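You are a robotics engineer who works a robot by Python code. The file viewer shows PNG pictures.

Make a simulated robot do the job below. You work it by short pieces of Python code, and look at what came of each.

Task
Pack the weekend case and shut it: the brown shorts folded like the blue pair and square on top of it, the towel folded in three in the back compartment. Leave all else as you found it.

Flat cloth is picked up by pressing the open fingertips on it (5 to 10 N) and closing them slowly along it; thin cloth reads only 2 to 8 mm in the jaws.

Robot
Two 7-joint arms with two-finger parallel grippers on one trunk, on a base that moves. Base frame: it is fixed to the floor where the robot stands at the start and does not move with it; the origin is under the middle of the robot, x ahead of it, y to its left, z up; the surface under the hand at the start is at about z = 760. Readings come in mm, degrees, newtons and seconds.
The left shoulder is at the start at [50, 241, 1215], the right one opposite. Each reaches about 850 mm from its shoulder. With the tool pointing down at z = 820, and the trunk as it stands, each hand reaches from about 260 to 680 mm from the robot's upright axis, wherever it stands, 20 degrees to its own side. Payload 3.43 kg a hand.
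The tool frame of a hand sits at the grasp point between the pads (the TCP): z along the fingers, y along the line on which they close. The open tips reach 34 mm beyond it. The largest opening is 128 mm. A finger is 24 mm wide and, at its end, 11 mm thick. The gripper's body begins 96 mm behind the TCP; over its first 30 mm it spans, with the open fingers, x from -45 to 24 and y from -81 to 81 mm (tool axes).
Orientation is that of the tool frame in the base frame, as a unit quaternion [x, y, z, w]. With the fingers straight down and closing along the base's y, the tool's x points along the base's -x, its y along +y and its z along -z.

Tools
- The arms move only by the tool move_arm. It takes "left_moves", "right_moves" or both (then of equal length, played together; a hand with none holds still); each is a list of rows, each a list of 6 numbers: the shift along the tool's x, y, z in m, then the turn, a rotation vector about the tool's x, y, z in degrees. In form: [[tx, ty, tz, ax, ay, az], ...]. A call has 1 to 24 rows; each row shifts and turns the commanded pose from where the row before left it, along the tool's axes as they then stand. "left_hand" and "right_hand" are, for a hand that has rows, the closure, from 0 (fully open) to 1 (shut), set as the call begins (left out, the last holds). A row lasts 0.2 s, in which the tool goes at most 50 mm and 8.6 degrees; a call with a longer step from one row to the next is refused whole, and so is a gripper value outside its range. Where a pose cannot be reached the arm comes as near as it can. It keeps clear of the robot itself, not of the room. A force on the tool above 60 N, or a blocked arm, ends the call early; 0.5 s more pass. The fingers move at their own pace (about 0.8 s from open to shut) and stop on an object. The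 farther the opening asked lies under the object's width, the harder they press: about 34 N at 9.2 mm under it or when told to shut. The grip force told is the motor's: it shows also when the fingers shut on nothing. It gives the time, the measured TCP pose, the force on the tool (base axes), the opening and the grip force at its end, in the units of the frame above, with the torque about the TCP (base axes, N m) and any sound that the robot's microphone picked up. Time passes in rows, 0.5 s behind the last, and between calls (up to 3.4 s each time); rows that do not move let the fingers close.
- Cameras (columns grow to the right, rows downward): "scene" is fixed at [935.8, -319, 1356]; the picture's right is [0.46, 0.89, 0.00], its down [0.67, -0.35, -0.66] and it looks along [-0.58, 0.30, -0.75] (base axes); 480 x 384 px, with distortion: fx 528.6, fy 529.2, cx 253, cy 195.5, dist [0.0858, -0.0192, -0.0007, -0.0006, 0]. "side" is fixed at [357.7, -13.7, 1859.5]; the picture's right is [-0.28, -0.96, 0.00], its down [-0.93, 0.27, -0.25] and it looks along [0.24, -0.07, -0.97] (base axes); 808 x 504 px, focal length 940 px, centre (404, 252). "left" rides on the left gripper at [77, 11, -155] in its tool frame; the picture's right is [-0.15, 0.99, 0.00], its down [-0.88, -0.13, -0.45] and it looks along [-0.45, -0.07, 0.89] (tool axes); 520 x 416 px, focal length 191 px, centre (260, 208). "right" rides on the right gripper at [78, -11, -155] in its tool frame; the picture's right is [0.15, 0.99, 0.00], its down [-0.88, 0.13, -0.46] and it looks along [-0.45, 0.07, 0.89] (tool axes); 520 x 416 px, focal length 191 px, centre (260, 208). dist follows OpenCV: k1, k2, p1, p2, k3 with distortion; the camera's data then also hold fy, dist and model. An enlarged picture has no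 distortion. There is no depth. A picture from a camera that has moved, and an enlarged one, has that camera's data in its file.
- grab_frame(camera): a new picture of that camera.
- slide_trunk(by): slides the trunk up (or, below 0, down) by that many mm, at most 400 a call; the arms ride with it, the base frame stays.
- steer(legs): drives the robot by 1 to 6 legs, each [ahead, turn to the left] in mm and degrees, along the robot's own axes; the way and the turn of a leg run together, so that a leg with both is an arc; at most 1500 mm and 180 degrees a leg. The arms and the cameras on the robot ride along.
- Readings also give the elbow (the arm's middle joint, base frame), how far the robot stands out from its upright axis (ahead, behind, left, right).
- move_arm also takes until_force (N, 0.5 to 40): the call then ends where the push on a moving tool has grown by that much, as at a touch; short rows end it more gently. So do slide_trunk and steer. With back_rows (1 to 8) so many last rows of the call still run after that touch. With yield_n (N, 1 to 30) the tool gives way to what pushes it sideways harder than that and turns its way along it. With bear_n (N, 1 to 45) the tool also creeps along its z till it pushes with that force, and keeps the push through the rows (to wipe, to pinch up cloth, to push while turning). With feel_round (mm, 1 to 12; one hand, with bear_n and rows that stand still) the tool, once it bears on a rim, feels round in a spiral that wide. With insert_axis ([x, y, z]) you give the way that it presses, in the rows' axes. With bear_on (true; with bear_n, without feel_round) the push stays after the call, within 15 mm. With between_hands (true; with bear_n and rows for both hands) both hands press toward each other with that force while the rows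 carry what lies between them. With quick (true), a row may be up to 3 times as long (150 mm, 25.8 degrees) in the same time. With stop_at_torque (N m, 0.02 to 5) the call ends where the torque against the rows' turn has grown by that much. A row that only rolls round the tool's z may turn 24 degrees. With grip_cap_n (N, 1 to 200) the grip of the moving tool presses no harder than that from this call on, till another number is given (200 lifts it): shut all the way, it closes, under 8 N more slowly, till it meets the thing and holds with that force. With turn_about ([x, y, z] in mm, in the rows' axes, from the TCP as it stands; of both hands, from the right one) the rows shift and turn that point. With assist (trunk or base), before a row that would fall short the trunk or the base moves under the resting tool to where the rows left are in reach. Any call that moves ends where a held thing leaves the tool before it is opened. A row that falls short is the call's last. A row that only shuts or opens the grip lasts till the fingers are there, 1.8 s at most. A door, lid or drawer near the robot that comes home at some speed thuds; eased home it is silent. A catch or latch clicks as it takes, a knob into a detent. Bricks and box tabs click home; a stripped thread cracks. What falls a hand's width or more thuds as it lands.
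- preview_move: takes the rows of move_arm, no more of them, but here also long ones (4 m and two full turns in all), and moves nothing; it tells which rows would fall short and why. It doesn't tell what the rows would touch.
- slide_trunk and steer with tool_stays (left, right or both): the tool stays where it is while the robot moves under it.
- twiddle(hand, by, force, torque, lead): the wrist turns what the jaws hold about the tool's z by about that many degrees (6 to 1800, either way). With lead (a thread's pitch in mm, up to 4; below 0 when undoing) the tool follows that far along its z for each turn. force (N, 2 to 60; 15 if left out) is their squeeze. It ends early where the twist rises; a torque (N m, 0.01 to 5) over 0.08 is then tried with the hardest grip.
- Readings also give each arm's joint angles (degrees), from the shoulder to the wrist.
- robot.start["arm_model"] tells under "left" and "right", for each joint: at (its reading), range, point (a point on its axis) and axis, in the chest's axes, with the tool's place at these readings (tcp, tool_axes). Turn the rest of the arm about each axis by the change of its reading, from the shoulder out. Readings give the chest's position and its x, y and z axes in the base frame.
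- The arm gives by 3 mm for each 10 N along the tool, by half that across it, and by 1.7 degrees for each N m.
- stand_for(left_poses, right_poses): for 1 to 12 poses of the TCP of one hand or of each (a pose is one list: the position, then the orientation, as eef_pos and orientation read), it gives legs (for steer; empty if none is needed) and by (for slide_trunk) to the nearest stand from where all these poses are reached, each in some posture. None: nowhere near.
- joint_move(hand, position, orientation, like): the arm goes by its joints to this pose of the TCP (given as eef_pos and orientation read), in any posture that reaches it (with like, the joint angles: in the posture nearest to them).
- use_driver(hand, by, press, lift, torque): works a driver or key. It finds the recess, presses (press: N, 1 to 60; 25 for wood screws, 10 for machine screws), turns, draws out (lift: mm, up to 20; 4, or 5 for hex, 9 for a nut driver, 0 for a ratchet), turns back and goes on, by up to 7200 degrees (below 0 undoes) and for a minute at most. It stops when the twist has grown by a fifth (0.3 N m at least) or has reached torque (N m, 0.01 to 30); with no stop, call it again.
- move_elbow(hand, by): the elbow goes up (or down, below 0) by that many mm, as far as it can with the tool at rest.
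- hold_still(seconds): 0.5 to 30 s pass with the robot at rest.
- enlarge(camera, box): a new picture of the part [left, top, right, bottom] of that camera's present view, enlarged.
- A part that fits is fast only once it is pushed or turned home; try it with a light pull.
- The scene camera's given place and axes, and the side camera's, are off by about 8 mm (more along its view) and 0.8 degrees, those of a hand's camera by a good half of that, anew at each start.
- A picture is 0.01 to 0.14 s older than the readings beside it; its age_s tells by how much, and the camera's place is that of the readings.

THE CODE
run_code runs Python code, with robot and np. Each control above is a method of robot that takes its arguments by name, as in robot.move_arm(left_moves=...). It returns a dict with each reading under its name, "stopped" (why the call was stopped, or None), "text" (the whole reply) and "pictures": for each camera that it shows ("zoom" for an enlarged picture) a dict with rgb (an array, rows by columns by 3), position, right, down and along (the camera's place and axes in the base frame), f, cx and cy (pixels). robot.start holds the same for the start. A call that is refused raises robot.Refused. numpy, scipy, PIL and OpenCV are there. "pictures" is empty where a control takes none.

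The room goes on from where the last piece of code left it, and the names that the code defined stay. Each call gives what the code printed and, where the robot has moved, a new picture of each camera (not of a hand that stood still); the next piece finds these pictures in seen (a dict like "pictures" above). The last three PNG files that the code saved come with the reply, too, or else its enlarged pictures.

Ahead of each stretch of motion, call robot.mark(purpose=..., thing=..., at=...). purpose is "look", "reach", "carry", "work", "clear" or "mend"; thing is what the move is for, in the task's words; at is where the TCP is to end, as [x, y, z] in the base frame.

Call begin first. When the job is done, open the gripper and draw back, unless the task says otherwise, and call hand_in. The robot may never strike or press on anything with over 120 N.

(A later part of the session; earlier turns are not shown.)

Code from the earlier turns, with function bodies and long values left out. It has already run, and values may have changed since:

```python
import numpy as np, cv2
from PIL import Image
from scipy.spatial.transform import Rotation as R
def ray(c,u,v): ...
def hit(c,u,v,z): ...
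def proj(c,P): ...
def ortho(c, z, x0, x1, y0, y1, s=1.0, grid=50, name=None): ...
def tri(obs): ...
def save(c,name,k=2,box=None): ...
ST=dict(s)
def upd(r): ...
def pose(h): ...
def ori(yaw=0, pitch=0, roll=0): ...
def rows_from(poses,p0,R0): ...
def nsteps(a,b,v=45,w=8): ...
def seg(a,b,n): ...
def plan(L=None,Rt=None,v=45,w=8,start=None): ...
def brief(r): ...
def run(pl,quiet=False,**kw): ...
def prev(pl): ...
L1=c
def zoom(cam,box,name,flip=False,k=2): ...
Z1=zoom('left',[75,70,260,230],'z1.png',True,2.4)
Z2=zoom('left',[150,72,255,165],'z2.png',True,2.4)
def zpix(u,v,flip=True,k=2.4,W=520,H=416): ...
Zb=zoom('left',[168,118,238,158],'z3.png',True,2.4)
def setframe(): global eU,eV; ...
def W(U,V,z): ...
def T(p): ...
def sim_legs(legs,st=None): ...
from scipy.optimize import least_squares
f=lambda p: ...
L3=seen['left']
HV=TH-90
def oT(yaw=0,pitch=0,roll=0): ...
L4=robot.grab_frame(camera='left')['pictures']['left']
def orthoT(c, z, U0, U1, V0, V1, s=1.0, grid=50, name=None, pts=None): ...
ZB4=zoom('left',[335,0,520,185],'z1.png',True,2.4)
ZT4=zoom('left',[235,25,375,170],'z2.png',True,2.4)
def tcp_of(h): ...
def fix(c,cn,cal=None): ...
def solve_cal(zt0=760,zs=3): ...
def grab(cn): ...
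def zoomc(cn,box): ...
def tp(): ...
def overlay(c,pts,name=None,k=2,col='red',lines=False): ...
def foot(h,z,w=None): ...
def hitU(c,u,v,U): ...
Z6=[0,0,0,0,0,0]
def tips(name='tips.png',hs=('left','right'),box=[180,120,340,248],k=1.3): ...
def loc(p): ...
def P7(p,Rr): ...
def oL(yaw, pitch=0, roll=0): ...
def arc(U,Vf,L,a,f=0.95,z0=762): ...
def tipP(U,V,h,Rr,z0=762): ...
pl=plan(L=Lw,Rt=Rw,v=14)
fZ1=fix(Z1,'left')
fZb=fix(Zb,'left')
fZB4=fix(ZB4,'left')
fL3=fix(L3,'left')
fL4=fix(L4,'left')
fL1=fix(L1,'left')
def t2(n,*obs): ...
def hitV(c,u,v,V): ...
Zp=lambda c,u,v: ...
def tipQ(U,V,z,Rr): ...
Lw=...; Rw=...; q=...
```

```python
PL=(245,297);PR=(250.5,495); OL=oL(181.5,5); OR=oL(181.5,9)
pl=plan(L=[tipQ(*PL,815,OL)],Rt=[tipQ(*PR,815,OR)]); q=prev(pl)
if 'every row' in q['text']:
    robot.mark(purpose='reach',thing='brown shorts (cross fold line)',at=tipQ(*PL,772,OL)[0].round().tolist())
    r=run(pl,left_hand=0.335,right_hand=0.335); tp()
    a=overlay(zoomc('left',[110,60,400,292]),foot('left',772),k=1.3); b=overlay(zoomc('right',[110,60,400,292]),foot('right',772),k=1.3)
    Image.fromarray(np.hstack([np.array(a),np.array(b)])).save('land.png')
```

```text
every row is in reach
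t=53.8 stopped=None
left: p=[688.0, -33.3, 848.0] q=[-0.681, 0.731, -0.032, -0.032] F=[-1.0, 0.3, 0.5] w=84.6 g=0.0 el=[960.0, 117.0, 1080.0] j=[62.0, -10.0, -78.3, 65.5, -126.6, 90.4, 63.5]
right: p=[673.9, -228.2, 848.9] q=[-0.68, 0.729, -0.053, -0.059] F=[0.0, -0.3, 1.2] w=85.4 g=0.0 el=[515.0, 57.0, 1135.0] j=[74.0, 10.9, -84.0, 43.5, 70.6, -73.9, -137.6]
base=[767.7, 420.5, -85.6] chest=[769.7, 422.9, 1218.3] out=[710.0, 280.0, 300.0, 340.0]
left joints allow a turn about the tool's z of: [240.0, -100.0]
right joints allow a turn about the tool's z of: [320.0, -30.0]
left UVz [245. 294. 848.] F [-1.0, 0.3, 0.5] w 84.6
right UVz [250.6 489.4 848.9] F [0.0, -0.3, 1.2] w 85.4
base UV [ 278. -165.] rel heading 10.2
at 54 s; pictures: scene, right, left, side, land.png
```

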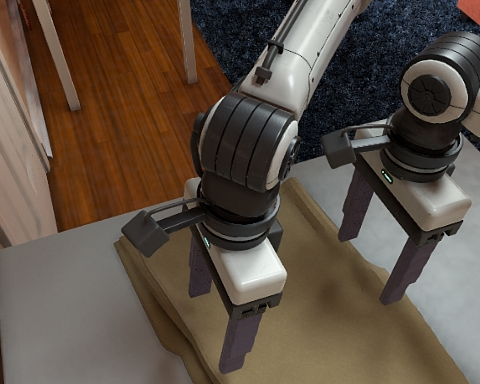

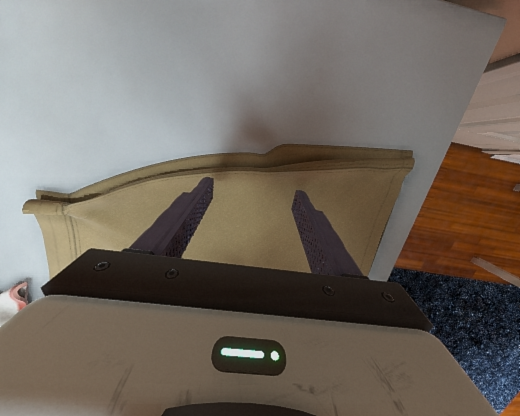

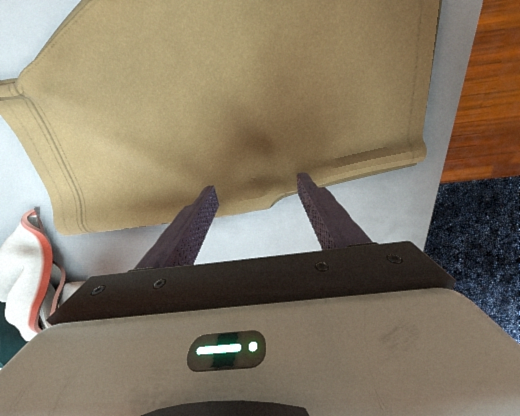

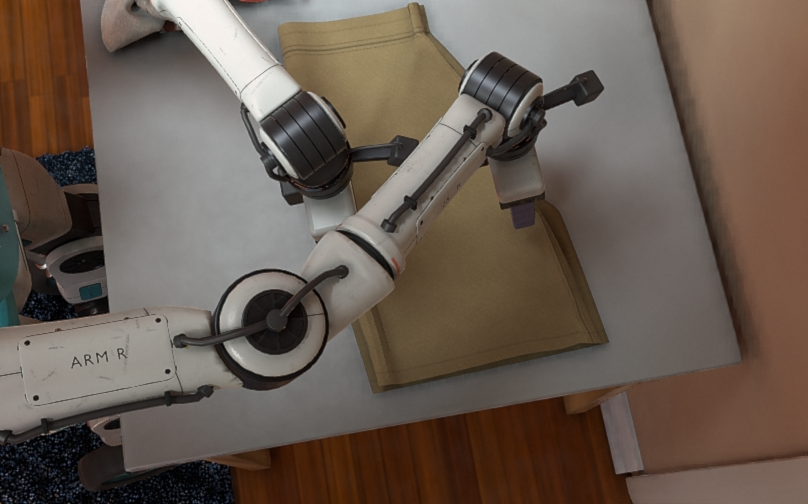

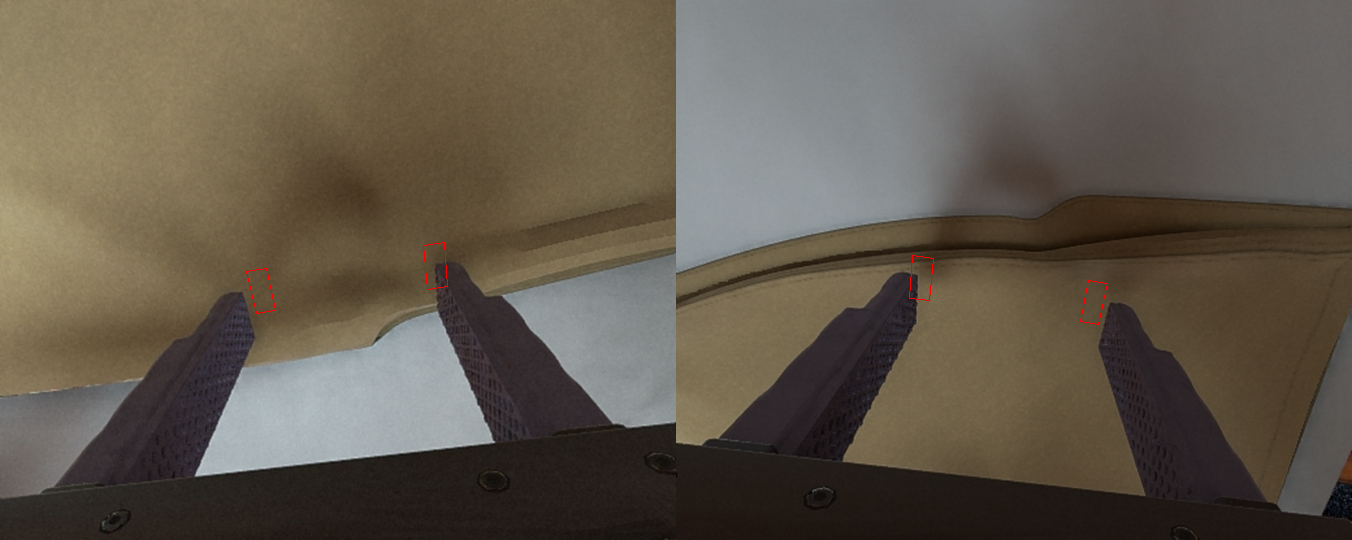

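```python
PR=(250.5,492)
r=run(plan(L=[tipQ(*PL,777,OL)],Rt=[tipQ(*PR,777,OR)],v=20),quiet=True); tp()
r=upd(robot.move_arm(left_moves=[Z6]*6,right_moves=[Z6]*6,bear_n=8)); brief(r); tp()
tips(box=[130,100,390,308])
```

```text
left UVz [245.4 294.3 810.6] F [-0.9, 0.0, 1.9] w 84.6
right UVz [250.3 486.8 810.5] F [-0.8, -0.9, 0.0] w 85.4
base UV [ 278. -165.] rel heading 10.2
t=56.1 stopped=None
left: p=[687.8, -33.3, 803.8] q=[-0.677, 0.734, -0.028, -0.035] F=[-0.4, -0.5, 4.1] w=84.6 g=0.2 el=[956.0, 127.0, 1065.0] j=[58.7, -10.7, -80.8, 60.4, -128.2, 84.3, 61.0]
right: p=[673.9, -227.3, 799.9] q=[-0.677, 0.732, -0.051, -0.057] F=[-1.6, 0.6, 5.5] w=85.4 g=0.1 el=[540.0, 63.0, 1113.0] j=[69.7, 6.2, -83.5, 33.4, 69.6, -68.5, -141.7]
base=[767.7, 420.5, -85.6] chest=[769.9, 423.8, 1218.4] out=[710.0, 280.0, 300.0, 320.0]
left joints allow a turn about the tool's z of: [240.0, -90.0]
right joints allow a turn about the tool's z of: [320.0, -30.0]
left UVz [244.8 294.1 803.8] F [-0.4, -0.5, 4.1] w 84.6
right UVz [250.5 488.5 799.9] F [-1.6, 0.6, 5.5] w 85.4
base UV [ 278. -165.] rel heading 10.2
at 56 s; pictures: scene, right, left, side, tips.png
```

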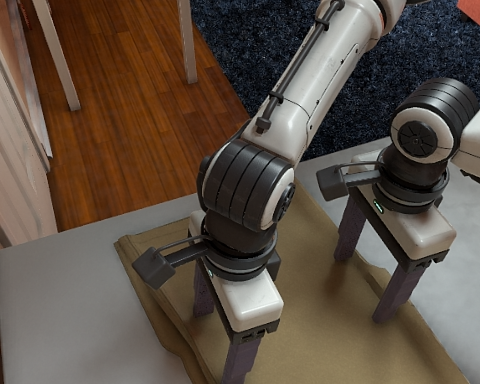

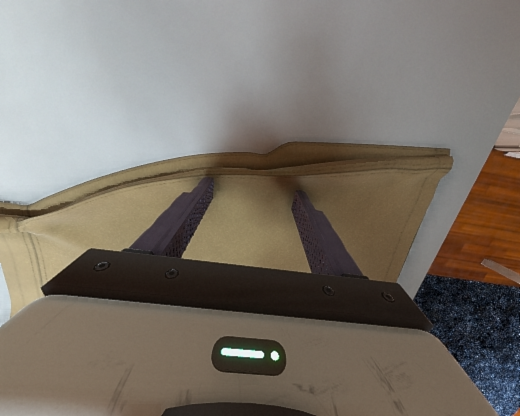

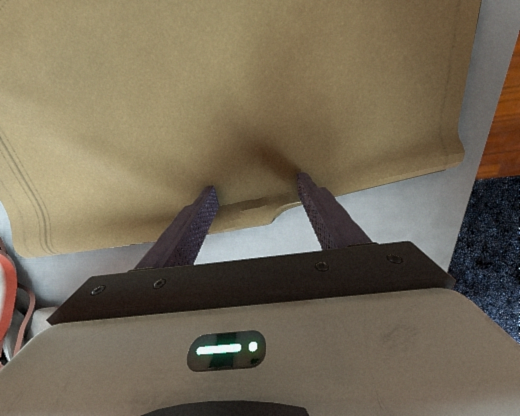

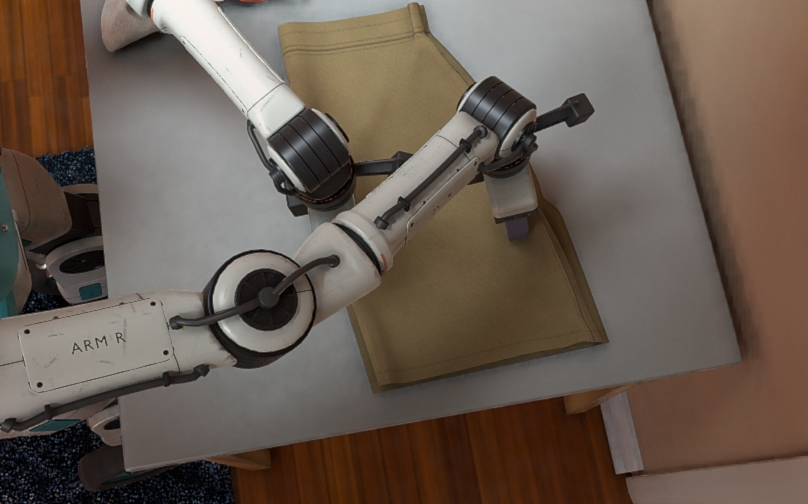

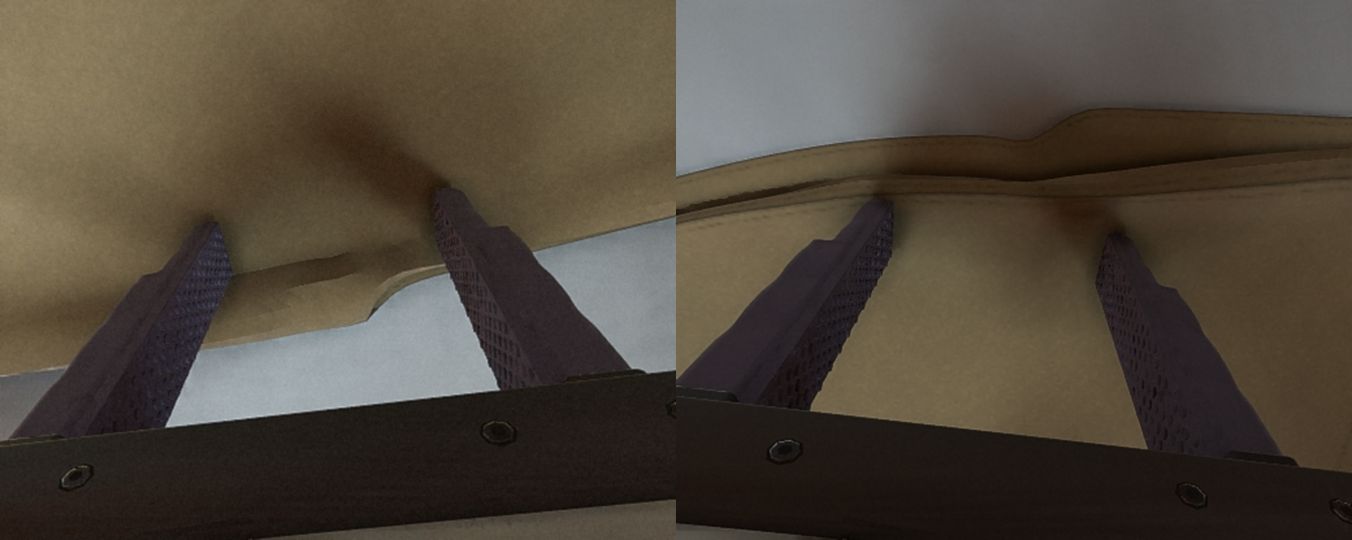

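```python
robot.mark(purpose='work',thing='brown shorts (pinch up the cross fold)',at=tipQ(*PL,768,OL)[0].round().tolist())
r=upd(robot.move_arm(left_moves=[Z6]*5,right_moves=[Z6]*5,bear_n=8.5)); tp()
r=upd(robot.move_arm(left_moves=[Z6]*8,right_moves=[Z6]*8,left_hand=1,right_hand=1,bear_n=8.5,grip_cap_n=28)); brief(r); tp()
tips(box=[130,100,390,308])
c=zoomc('scene',[110,170,420,384]); save(c,'zc.png',2.2)
```

```text
left UVz [244.6 294.2 800. ] F [-0.3, 0.0, 4.6] w 84.6
right UVz [250.6 488.6 799.6] F [-1.6, 1.3, 7.7] w 85.4
base UV [ 278. -165.] rel heading 10.2
t=61.3 stopped=None
left: p=[686.6, -34.1, 801.3] q=[-0.677, 0.735, -0.025, -0.037] F=[-4.1, -0.2, 9.3] w=12.1 g=25.8 el=[955.9, 127.0, 1064.0] j=[58.5, -10.8, -80.9, 60.0, -128.1, 83.5, 60.6]
right: p=[676.5, -227.7, 800.9] q=[-0.677, 0.731, -0.054, -0.057] F=[1.0, -0.6, 8.0] w=9.4 g=23.8 el=[541.0, 63.0, 1113.0] j=[69.7, 6.1, -83.3, 33.4, 69.4, -68.5, -141.6]
base=[767.7, 420.5, -85.6] chest=[769.9, 423.8, 1218.3] out=[710.0, 280.0, 300.0, 320.0]
left joints allow a turn about the tool's z of: [240.0, -90.0]
right joints allow a turn about the tool's z of: [320.0, -30.0]
left UVz [243.7 295.  801.3] F [-4.1, -0.2, 9.3] w 12.1
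right UVz [253.2 488.6 800.9] F [1.0, -0.6, 8.0] w 9.4
base UV [ 278. -165.] rel heading 10.2
at 61 s; pictures: scene, right, left, side, tips.png, zc.png
```

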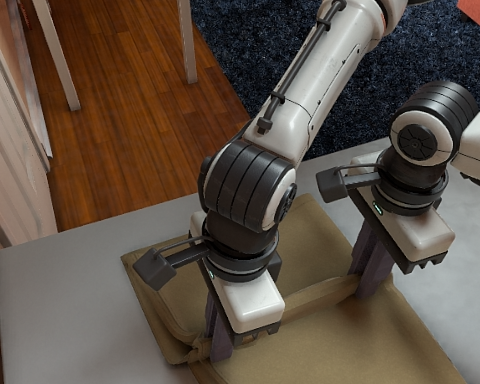

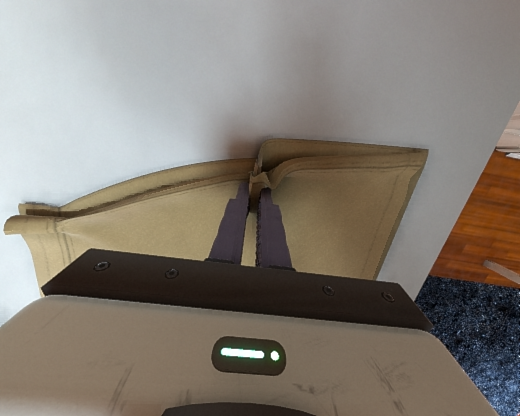

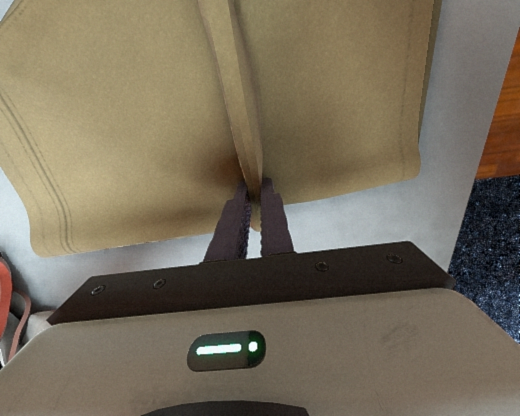

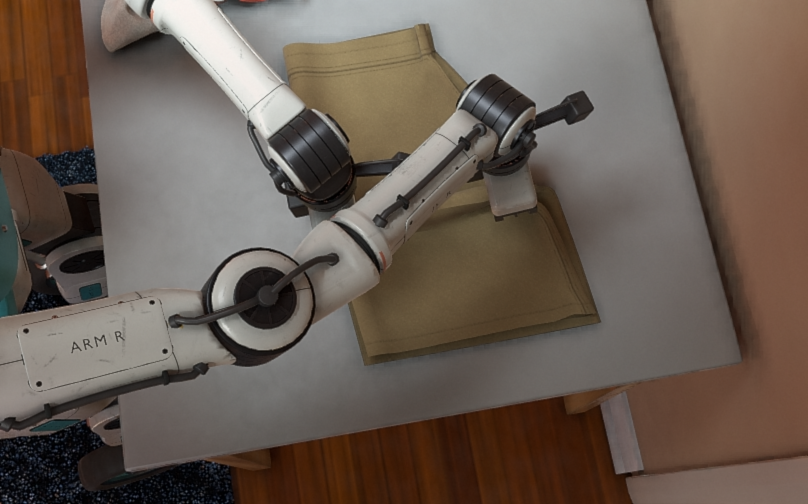

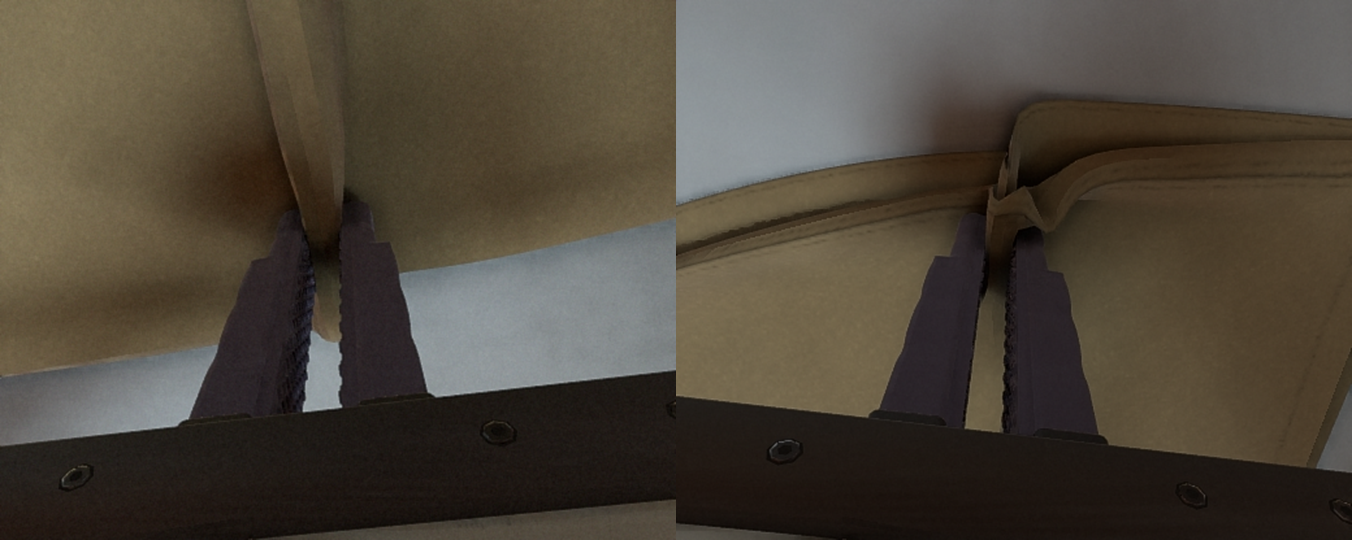

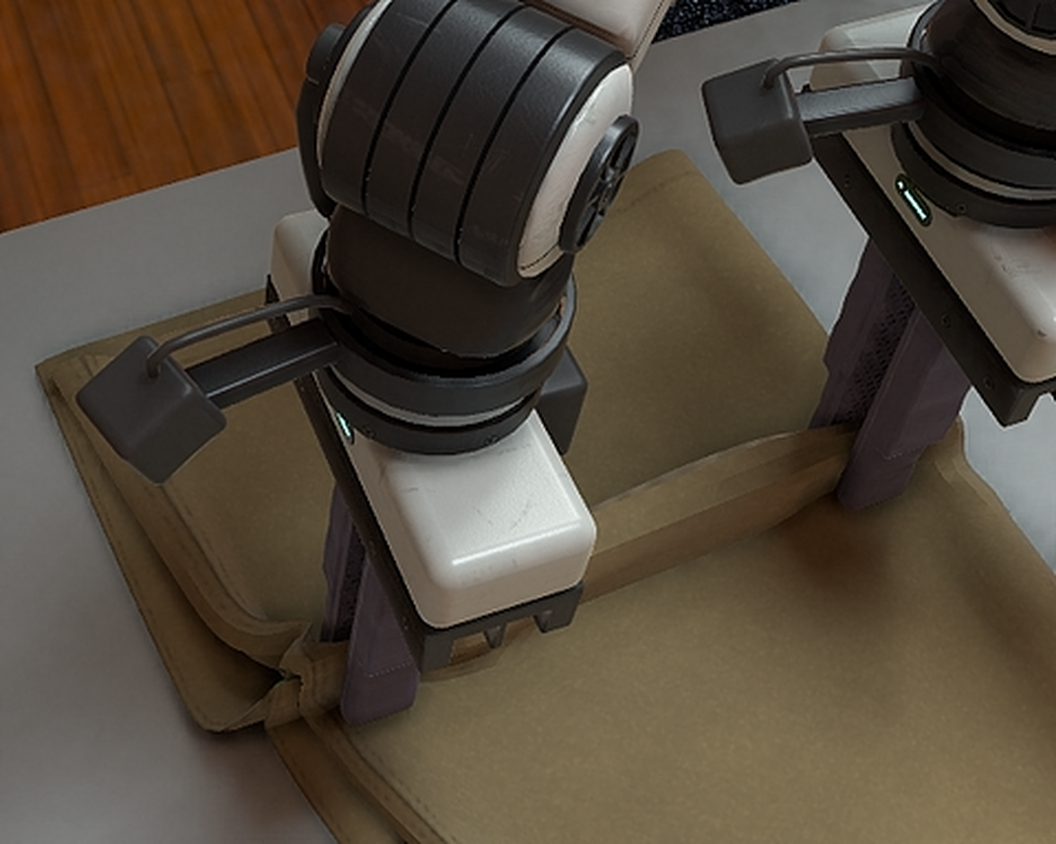

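```python
pL,RL=pose('left');pR,RR=pose('right')
print(T(pL+RL.apply([0,0,34])),T(pR+RR.apply([0,0,34])))
Lw=[tipQ(244,297,830,OL),tipQ(244,280,930,OL),tipQ(244,250,1040,OL)]
Rw=[tipQ(252,493,830,OR),tipQ(252,476,930,OR),tipQ(252,446,1040,OR)]
pl=plan(L=Lw,Rt=Rw,v=[20,30,30]); q=prev(pl)
if 'every row' in q['text']:
    robot.mark(purpose='carry',thing='brown shorts (to the case, onto the blue pair)',at=W(895,90,830).round().tolist())
    r=run(pl); tp(); tips(box=[110,60,400,292])
```

```text
[243.26148131 297.99362633 767.43551774] [253.36487155 493.93887009 767.31970056]
every row is in reach
t=64.2 stopped=None
left: p=[691.0, 12.3, 1069.7] q=[-0.68, 0.732, -0.032, -0.028] F=[-1.7, -0.8, -0.6] w=9.8 g=34.4 el=[982.0, 83.0, 1250.0] j=[95.3, -6.4, -79.7, 80.9, -91.2, 99.9, 79.0]
right: p=[678.6, -180.4, 1069.1] q=[-0.677, 0.732, -0.05, -0.058] F=[1.9, -0.9, 0.5] w=9.4 g=22.5 el=[467.0, 52.0, 1232.0] j=[91.7, 20.1, -76.1, 67.9, 78.4, -99.2, -125.4]
base=[767.7, 420.5, -85.6] chest=[769.7, 422.5, 1218.1] out=[670.0, 280.0, 300.0, 400.0]
left joints allow a turn about the tool's z of: [250.0, -90.0]
right joints allow a turn about the tool's z of: [300.0, -40.0]
left UVz [ 243.3  248.4 1069.7] F [-1.7, -0.8, -0.6] w 9.8
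right UVz [ 250.5  441.3 1069.1] F [1.9, -0.9, 0.5] w 9.4
base UV [ 278. -165.] rel heading 10.2
at 65 s; pictures: scene, right, left, side, tips.png
```

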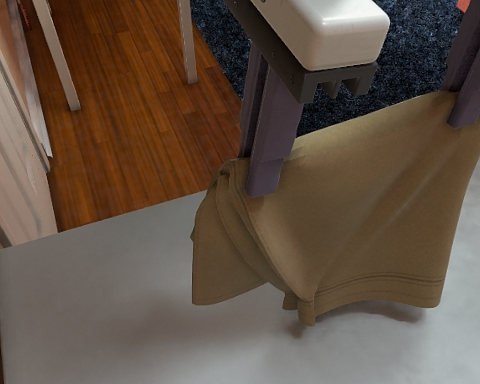

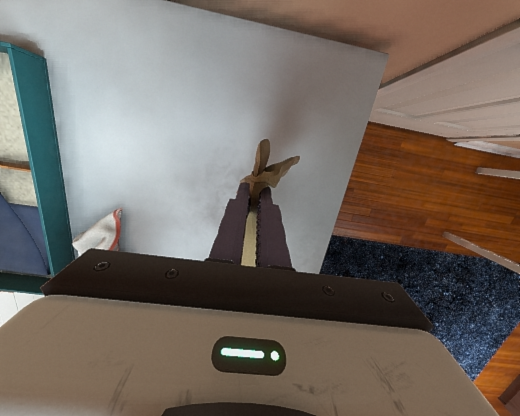

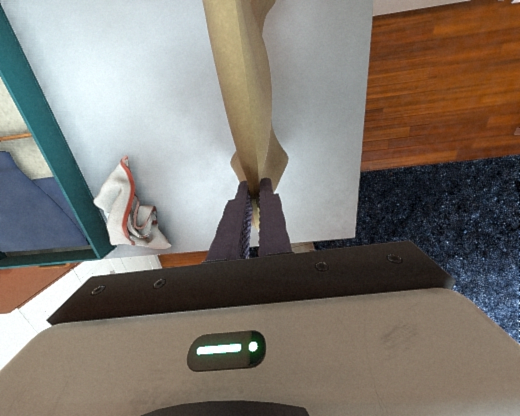

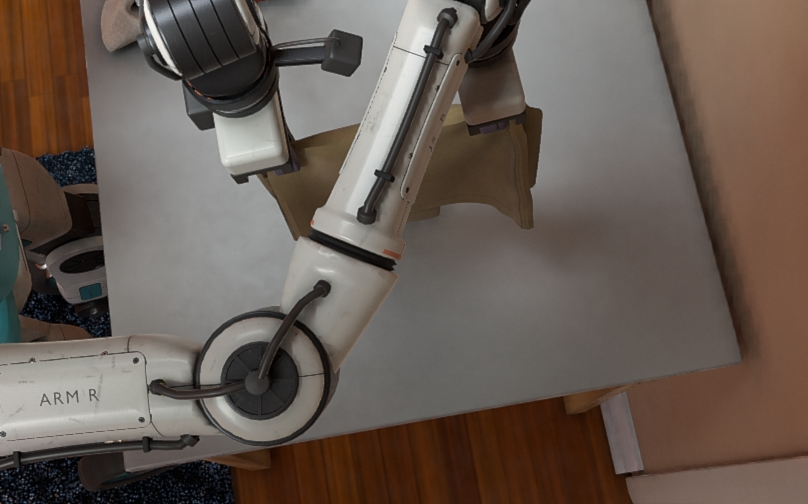

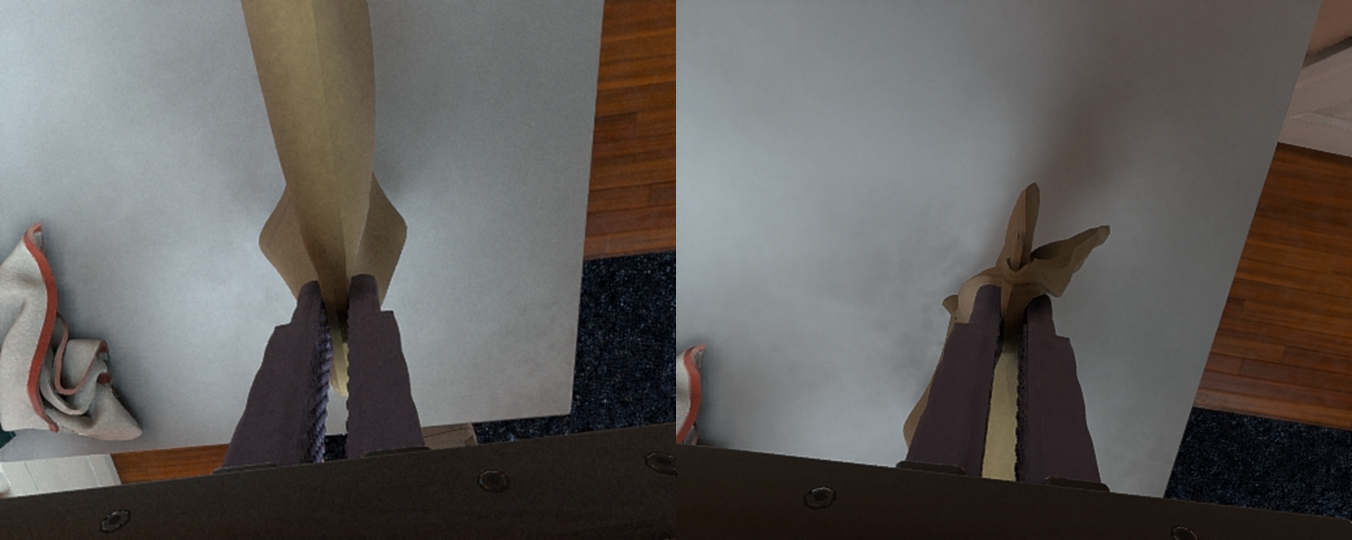

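```python
c=zoomc('scene',[170,80,480,350]); save(c,'za.png',2.2); SCh=c
d=zoomc('side',[240,70,560,270]); save(d,'zb.png',1.4); SDh=d
e=zoomc('right',[215,125,315,205]); save(e,'zc.png',1.8)
for n,(u,v) in dict(waist_outer=(312,325),waist_centre=(440,305),hem_outer=(193,303)).items():
    print(n,[hitU(fix(seen['scene'],'scene'),u,v,U).round().tolist() for U in (235,250,265,280)])
```

```text
waist_outer [[235.0, 351.0, 685.0], [250.0, 361.0, 720.0], [265.0, 372.0, 755.0], [280.0, 383.0, 790.0]]
waist_centre [[235.0, 113.0, 585.0], [250.0, 136.0, 625.0], [265.0, 159.0, 665.0], [280.0, 182.0, 705.0]]
hem_outer [[235.0, 507.0, 848.0], [250.0, 510.0, 874.0], [265.0, 512.0, 901.0], [280.0, 515.0, 927.0]]
at 68 s; pictures: za.png, zb.png, zc.png
```

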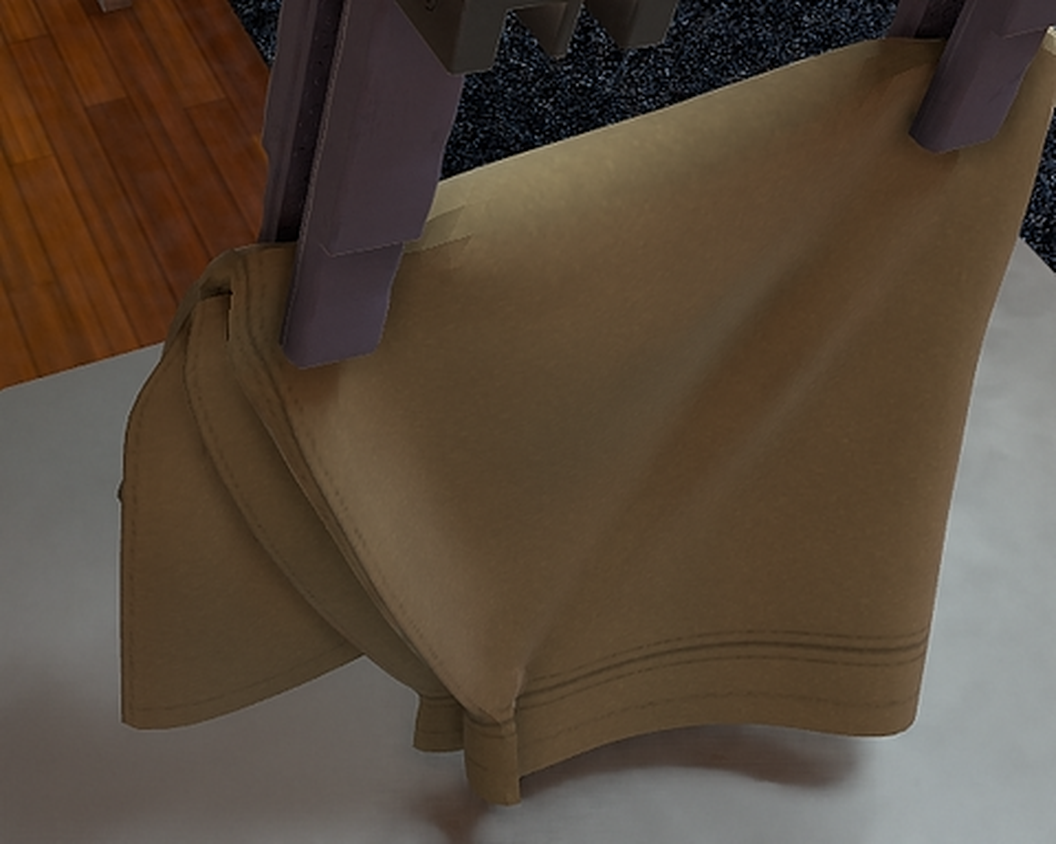

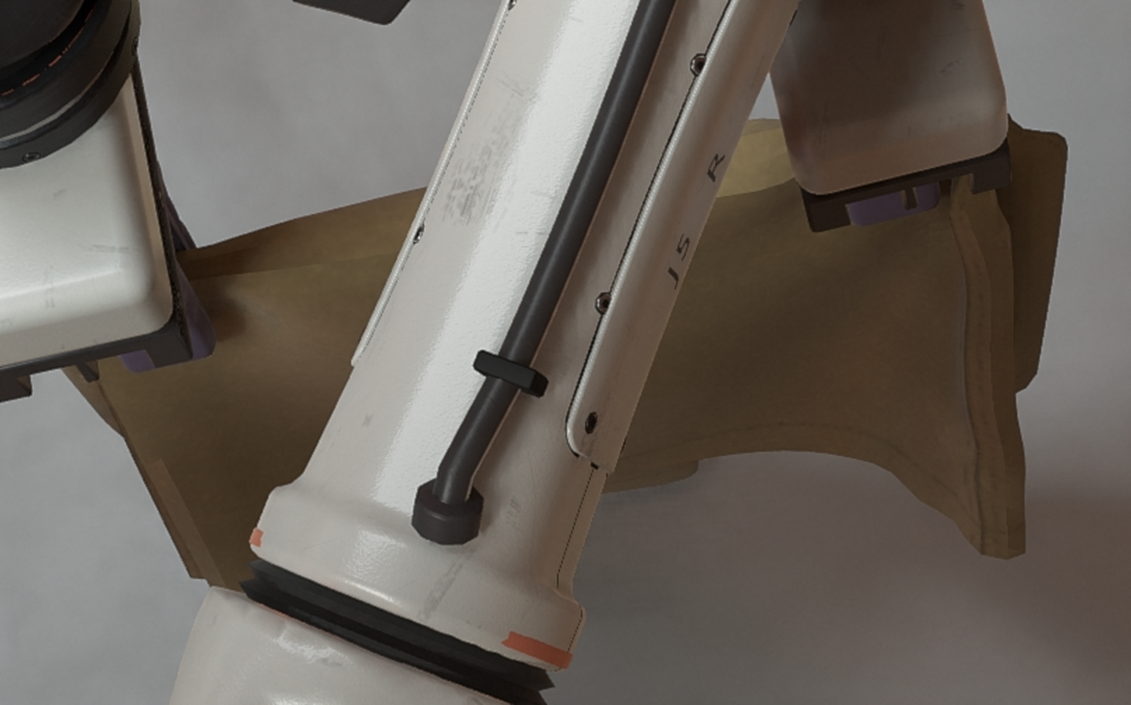

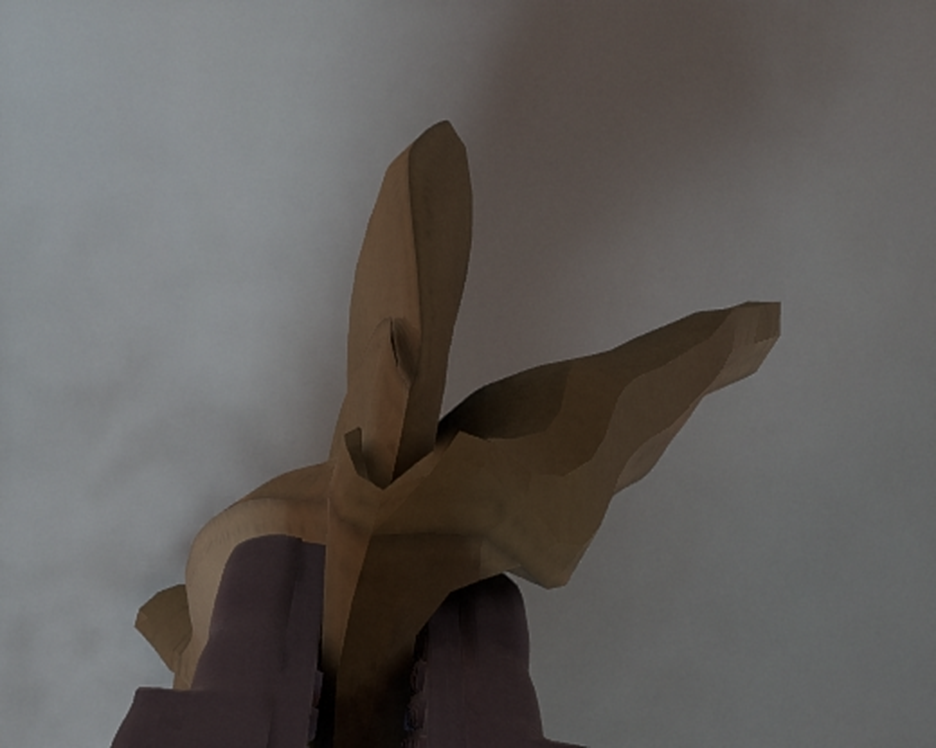

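```python
def pair(cU,cV,z,phi,gap=196,lean=(5,9),pitch=0):
    d=np.array([-np.sin(np.radians(phi)),np.cos(np.radians(phi))]); out=[]
    for sg,ln in zip((-1,1),lean):
        Rr=R.from_euler('z',-(phi+2),degrees=True)*oL(181.5,ln)
        # extra lean of the fingers toward the waist side of the hanging packet
        ax=np.array(list(d[0]*eU+d[1]*eV)+[0]); Rr=R.from_rotvec(ax*pitch,degrees=True)*Rr
        q=np.array([cU,cV])+sg*d*gap/2; out.append(tipQ(q[0],q[1],z,Rr))
    return out
a,b=pair(895,200,900,90,pitch=30); print(T(a[0]),a[1].apply([0,0,1]),eV, a[1].apply([1,0,0]))
WP=[pair(247+(426-247)*t,348+(316-348)*t,1038+62*min(1,t*1.5),-2+102*t,lean=(5-3*t,9-4*t)) for t in (.25,.5,.75,1)]
pl=plan(L=[w[0] for w in WP],Rt=[w[1] for w in WP],v=30,w=7); q=prev(pl)
for a_ in (50,60,70,80):
    f=lambda p: T(sim_legs([[-p[0],-a_],[p[1],a_+9.8]])[-1][:2])-[570,-260]
    so=least_squares(f,[400,300]).x; pth=sim_legs([[-so[0],-a_],[so[1],a_+9.8]]); print(a_,so.round(),[T(p[:2]).round().tolist() for p in pth[9::10]])
```

```text
[995.96149009 183.15425233 929.38452589] [-0.13672642 -0.48412448 -0.86425076] [-0.1010563  -0.99488071] [-0.98590619  0.15141252  0.07115633]
every row is in reach
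50 [3275. 3159.] [[344.0, -1789.0], [1089.0, -3233.0], [433.0, -1816.0], [570.0, -260.0]]
60 [3156. 3020.] [[409.0, -1720.0], [1300.0, -3002.0], [504.0, -1746.0], [570.0, -260.0]]
70 [3017. 2860.] [[467.0, -1639.0], [1467.0, -2738.0], [569.0, -1662.0], [570.0, -260.0]]
80 [2856. 2678.] [[517.0, -1545.0], [1586.0, -2448.0], [626.0, -1564.0], [570.0, -260.0]]
at 68 s; pictures: scene, side
```

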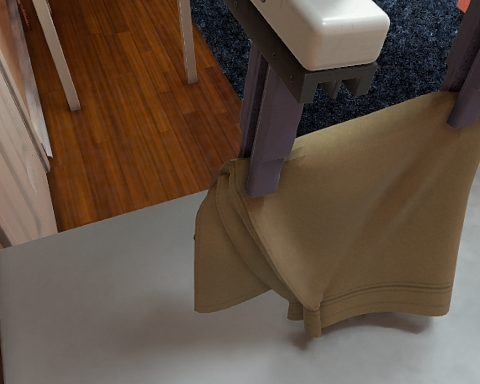

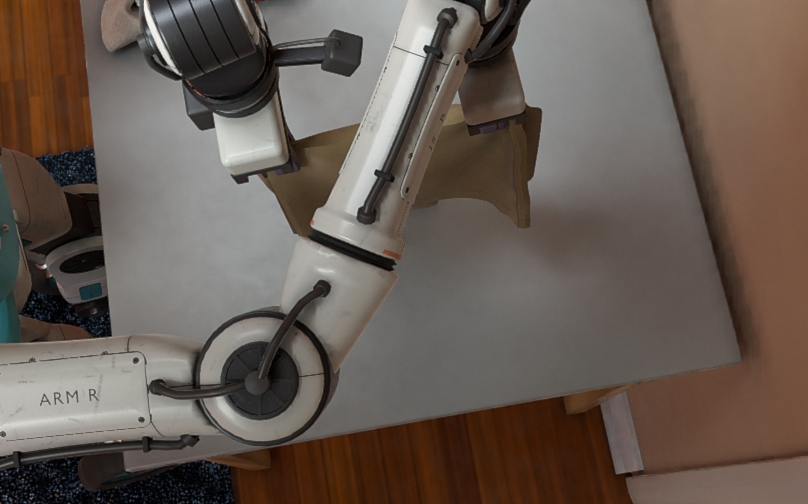

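```python
r=run(pl,left_hand=1,right_hand=1,grip_cap_n=200); tp()
def Sdrive(goal,hg,a_):
    h0=ST['robot x, y, heading'][2]-HV
    mk=lambda p:[[-p[0],a_],[-p[0],hg-h0-a_],[p[1],0]]
    so=least_squares(lambda p:T(sim_legs(mk(p))[-1][:2])-goal,[250,250]).x
    legs=[[round(float(x),1) for x in l] for l in mk(so)]
    print(legs,[(T(p[:2]).round().tolist(),round(p[2]-HV)) for p in sim_legs(legs)[4::5]]); return legs
legs=Sdrive(np.array([570,-260]),20,-75)
```

```text
t=71.8 stopped=None
left: p=[962.1, -100.5, 1132.5] q=[0.142, 0.99, 0.005, -0.018] F=[-2.1, -0.5, 0.2] w=10.1 g=33.9 el=[1152.0, 121.0, 1288.0] j=[103.7, 26.0, -84.3, 71.3, -79.7, 104.3, -62.9]
right: p=[775.8, -47.9, 1133.5] q=[0.141, 0.989, 0.006, -0.047] F=[0.1, -2.2, -0.9] w=7.8 g=31.4 el=[524.0, 62.0, 1320.0] j=[109.3, 9.3, -89.9, 74.5, 107.3, -103.4, -3.2]
base=[767.7, 420.5, -85.6] chest=[770.1, 422.8, 1218.2] out=[610.0, 280.0, 420.0, 330.0]
left joints allow a turn about the tool's z of: [110.0, -240.0]
right joints allow a turn about the tool's z of: [200.0, -170.0]
left UVz [ 524.5  333.2 1132.5] F [-2.1, -0.5, 0.2] w 10.1
right UVz [ 333.8  299.7 1133.5] F [0.1, -2.2, -0.9] w 7.8
base UV [ 278. -165.] rel heading 10.2
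[[-236.0, -75.0], [-236.0, 84.8], [318.6, 0.0]] [([278.0, -224.0], -9), ([296.0, -280.0], -27), ([331.0, -327.0], -46), ([379.0, -361.0], -65), ([427.0, -395.0], -44), ([459.0, -444.0], -22), ([471.0, -502.0], -1), ([461.0, -559.0], 20), ([488.0, -485.0], 20), ([516.0, -410.0], 20), ([543.0, -335.0], 20), ([570.0, -260.0], 20)]
at 72 s; pictures: scene, right, left, side
```

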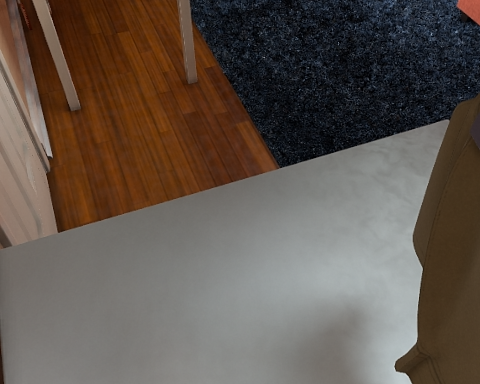

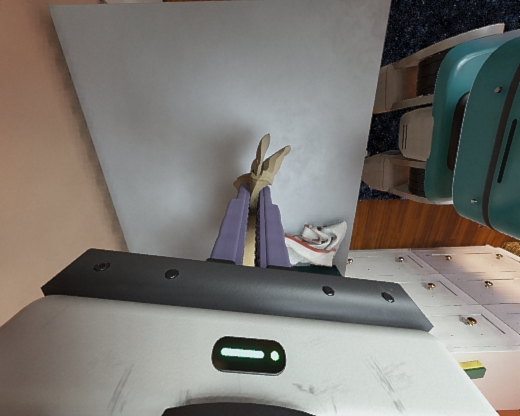

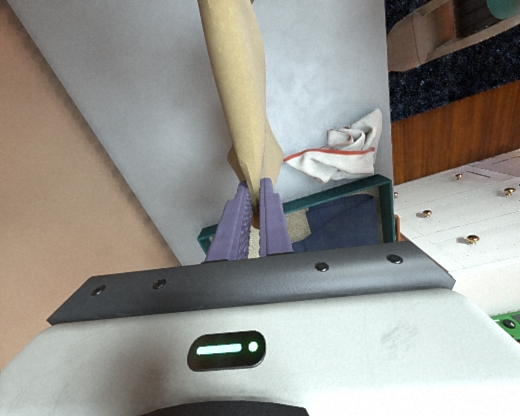

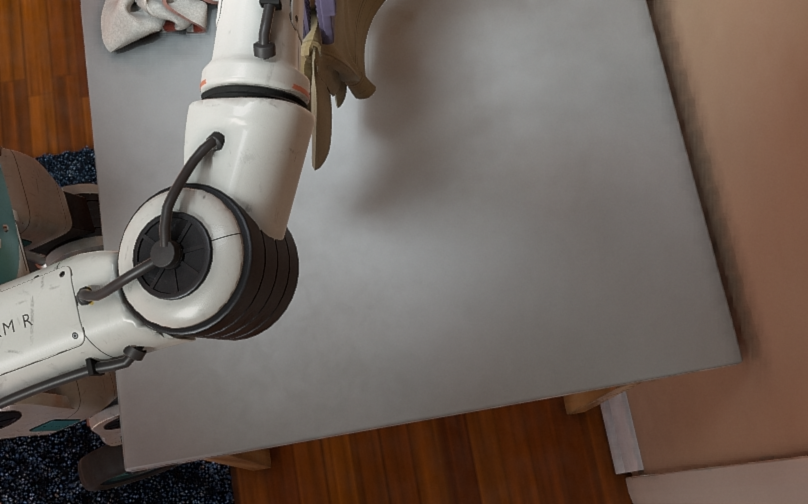

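```python
r=upd(robot.steer(legs=legs)); brief(r); tp()
```

```text
t=84.0 stopped=None
left: p=[1358.1, 15.3, 1133.2] q=[0.05, 0.999, 0.002, -0.02] F=[-1.1, 0.6, -1.0] w=9.8 g=33.9 el=[1506.0, 268.0, 1288.0] j=[103.6, 26.2, -84.1, 71.5, -79.8, 104.1, -62.7]
right: p=[1164.9, 34.1, 1133.4] q=[0.052, 0.998, 0.002, -0.045] F=[1.2, -1.5, -0.8] w=7.4 g=30.5 el=[896.0, 96.1, 1323.0] j=[109.8, 9.5, -90.8, 74.8, 108.1, -102.7, -3.1]
base=[1076.8, 495.0, -75.5] chest=[1074.4, 495.5, 1218.9] out=[610.0, 280.0, 430.0, 330.0]
cut short: leg 2
left UVz [ 906.7  178.  1133.2] F [-1.1, 0.6, -1.0] w 9.8
right UVz [ 712.6  178.8 1133.4] F [1.2, -1.5, -0.8] w 7.4
base UV [ 578. -271.] rel heading 20.3
at 84 s; pictures: scene, right, left, side
```

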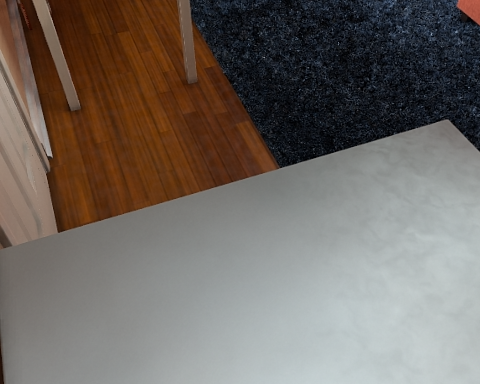

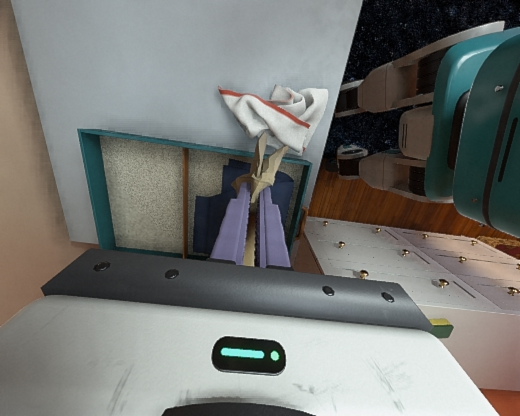

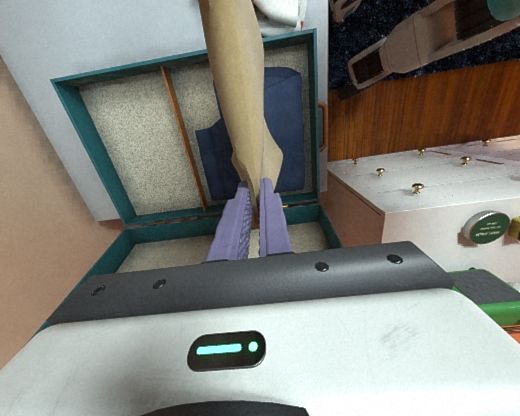

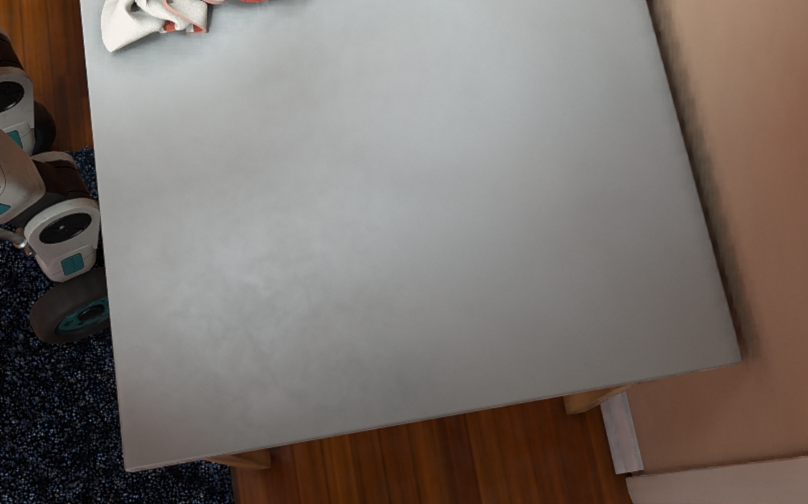

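```python
L7=grab('left');R7=grab('right')
zl7=zoomc('left',[40,10,350,258]); zr7=zoomc('right',[70,80,340,296])
a=orthoT(zl7,775,660,1120,0,620,1.3); b=orthoT(zr7,775,660,1120,0,620,1.3)
Image.fromarray(np.hstack([np.array(a),np.array(b)])).save('o.png')
a=orthoT(zl7,821,660,1120,0,620,1.3); b=orthoT(zr7,821,660,1120,0,620,1.3)
Image.fromarray(np.hstack([np.array(a),np.array(b)])).save('o2.png')
save(zl7,'za.png',2.2)
t2('dresser top corner',(L7,386,212),(fL1,655/2.5,392/2.5))
```

```text
dresser top corner [1142. -162.  774.] [6.7 6.7]
at 89 s; pictures: o.png, o2.png, za.png
```

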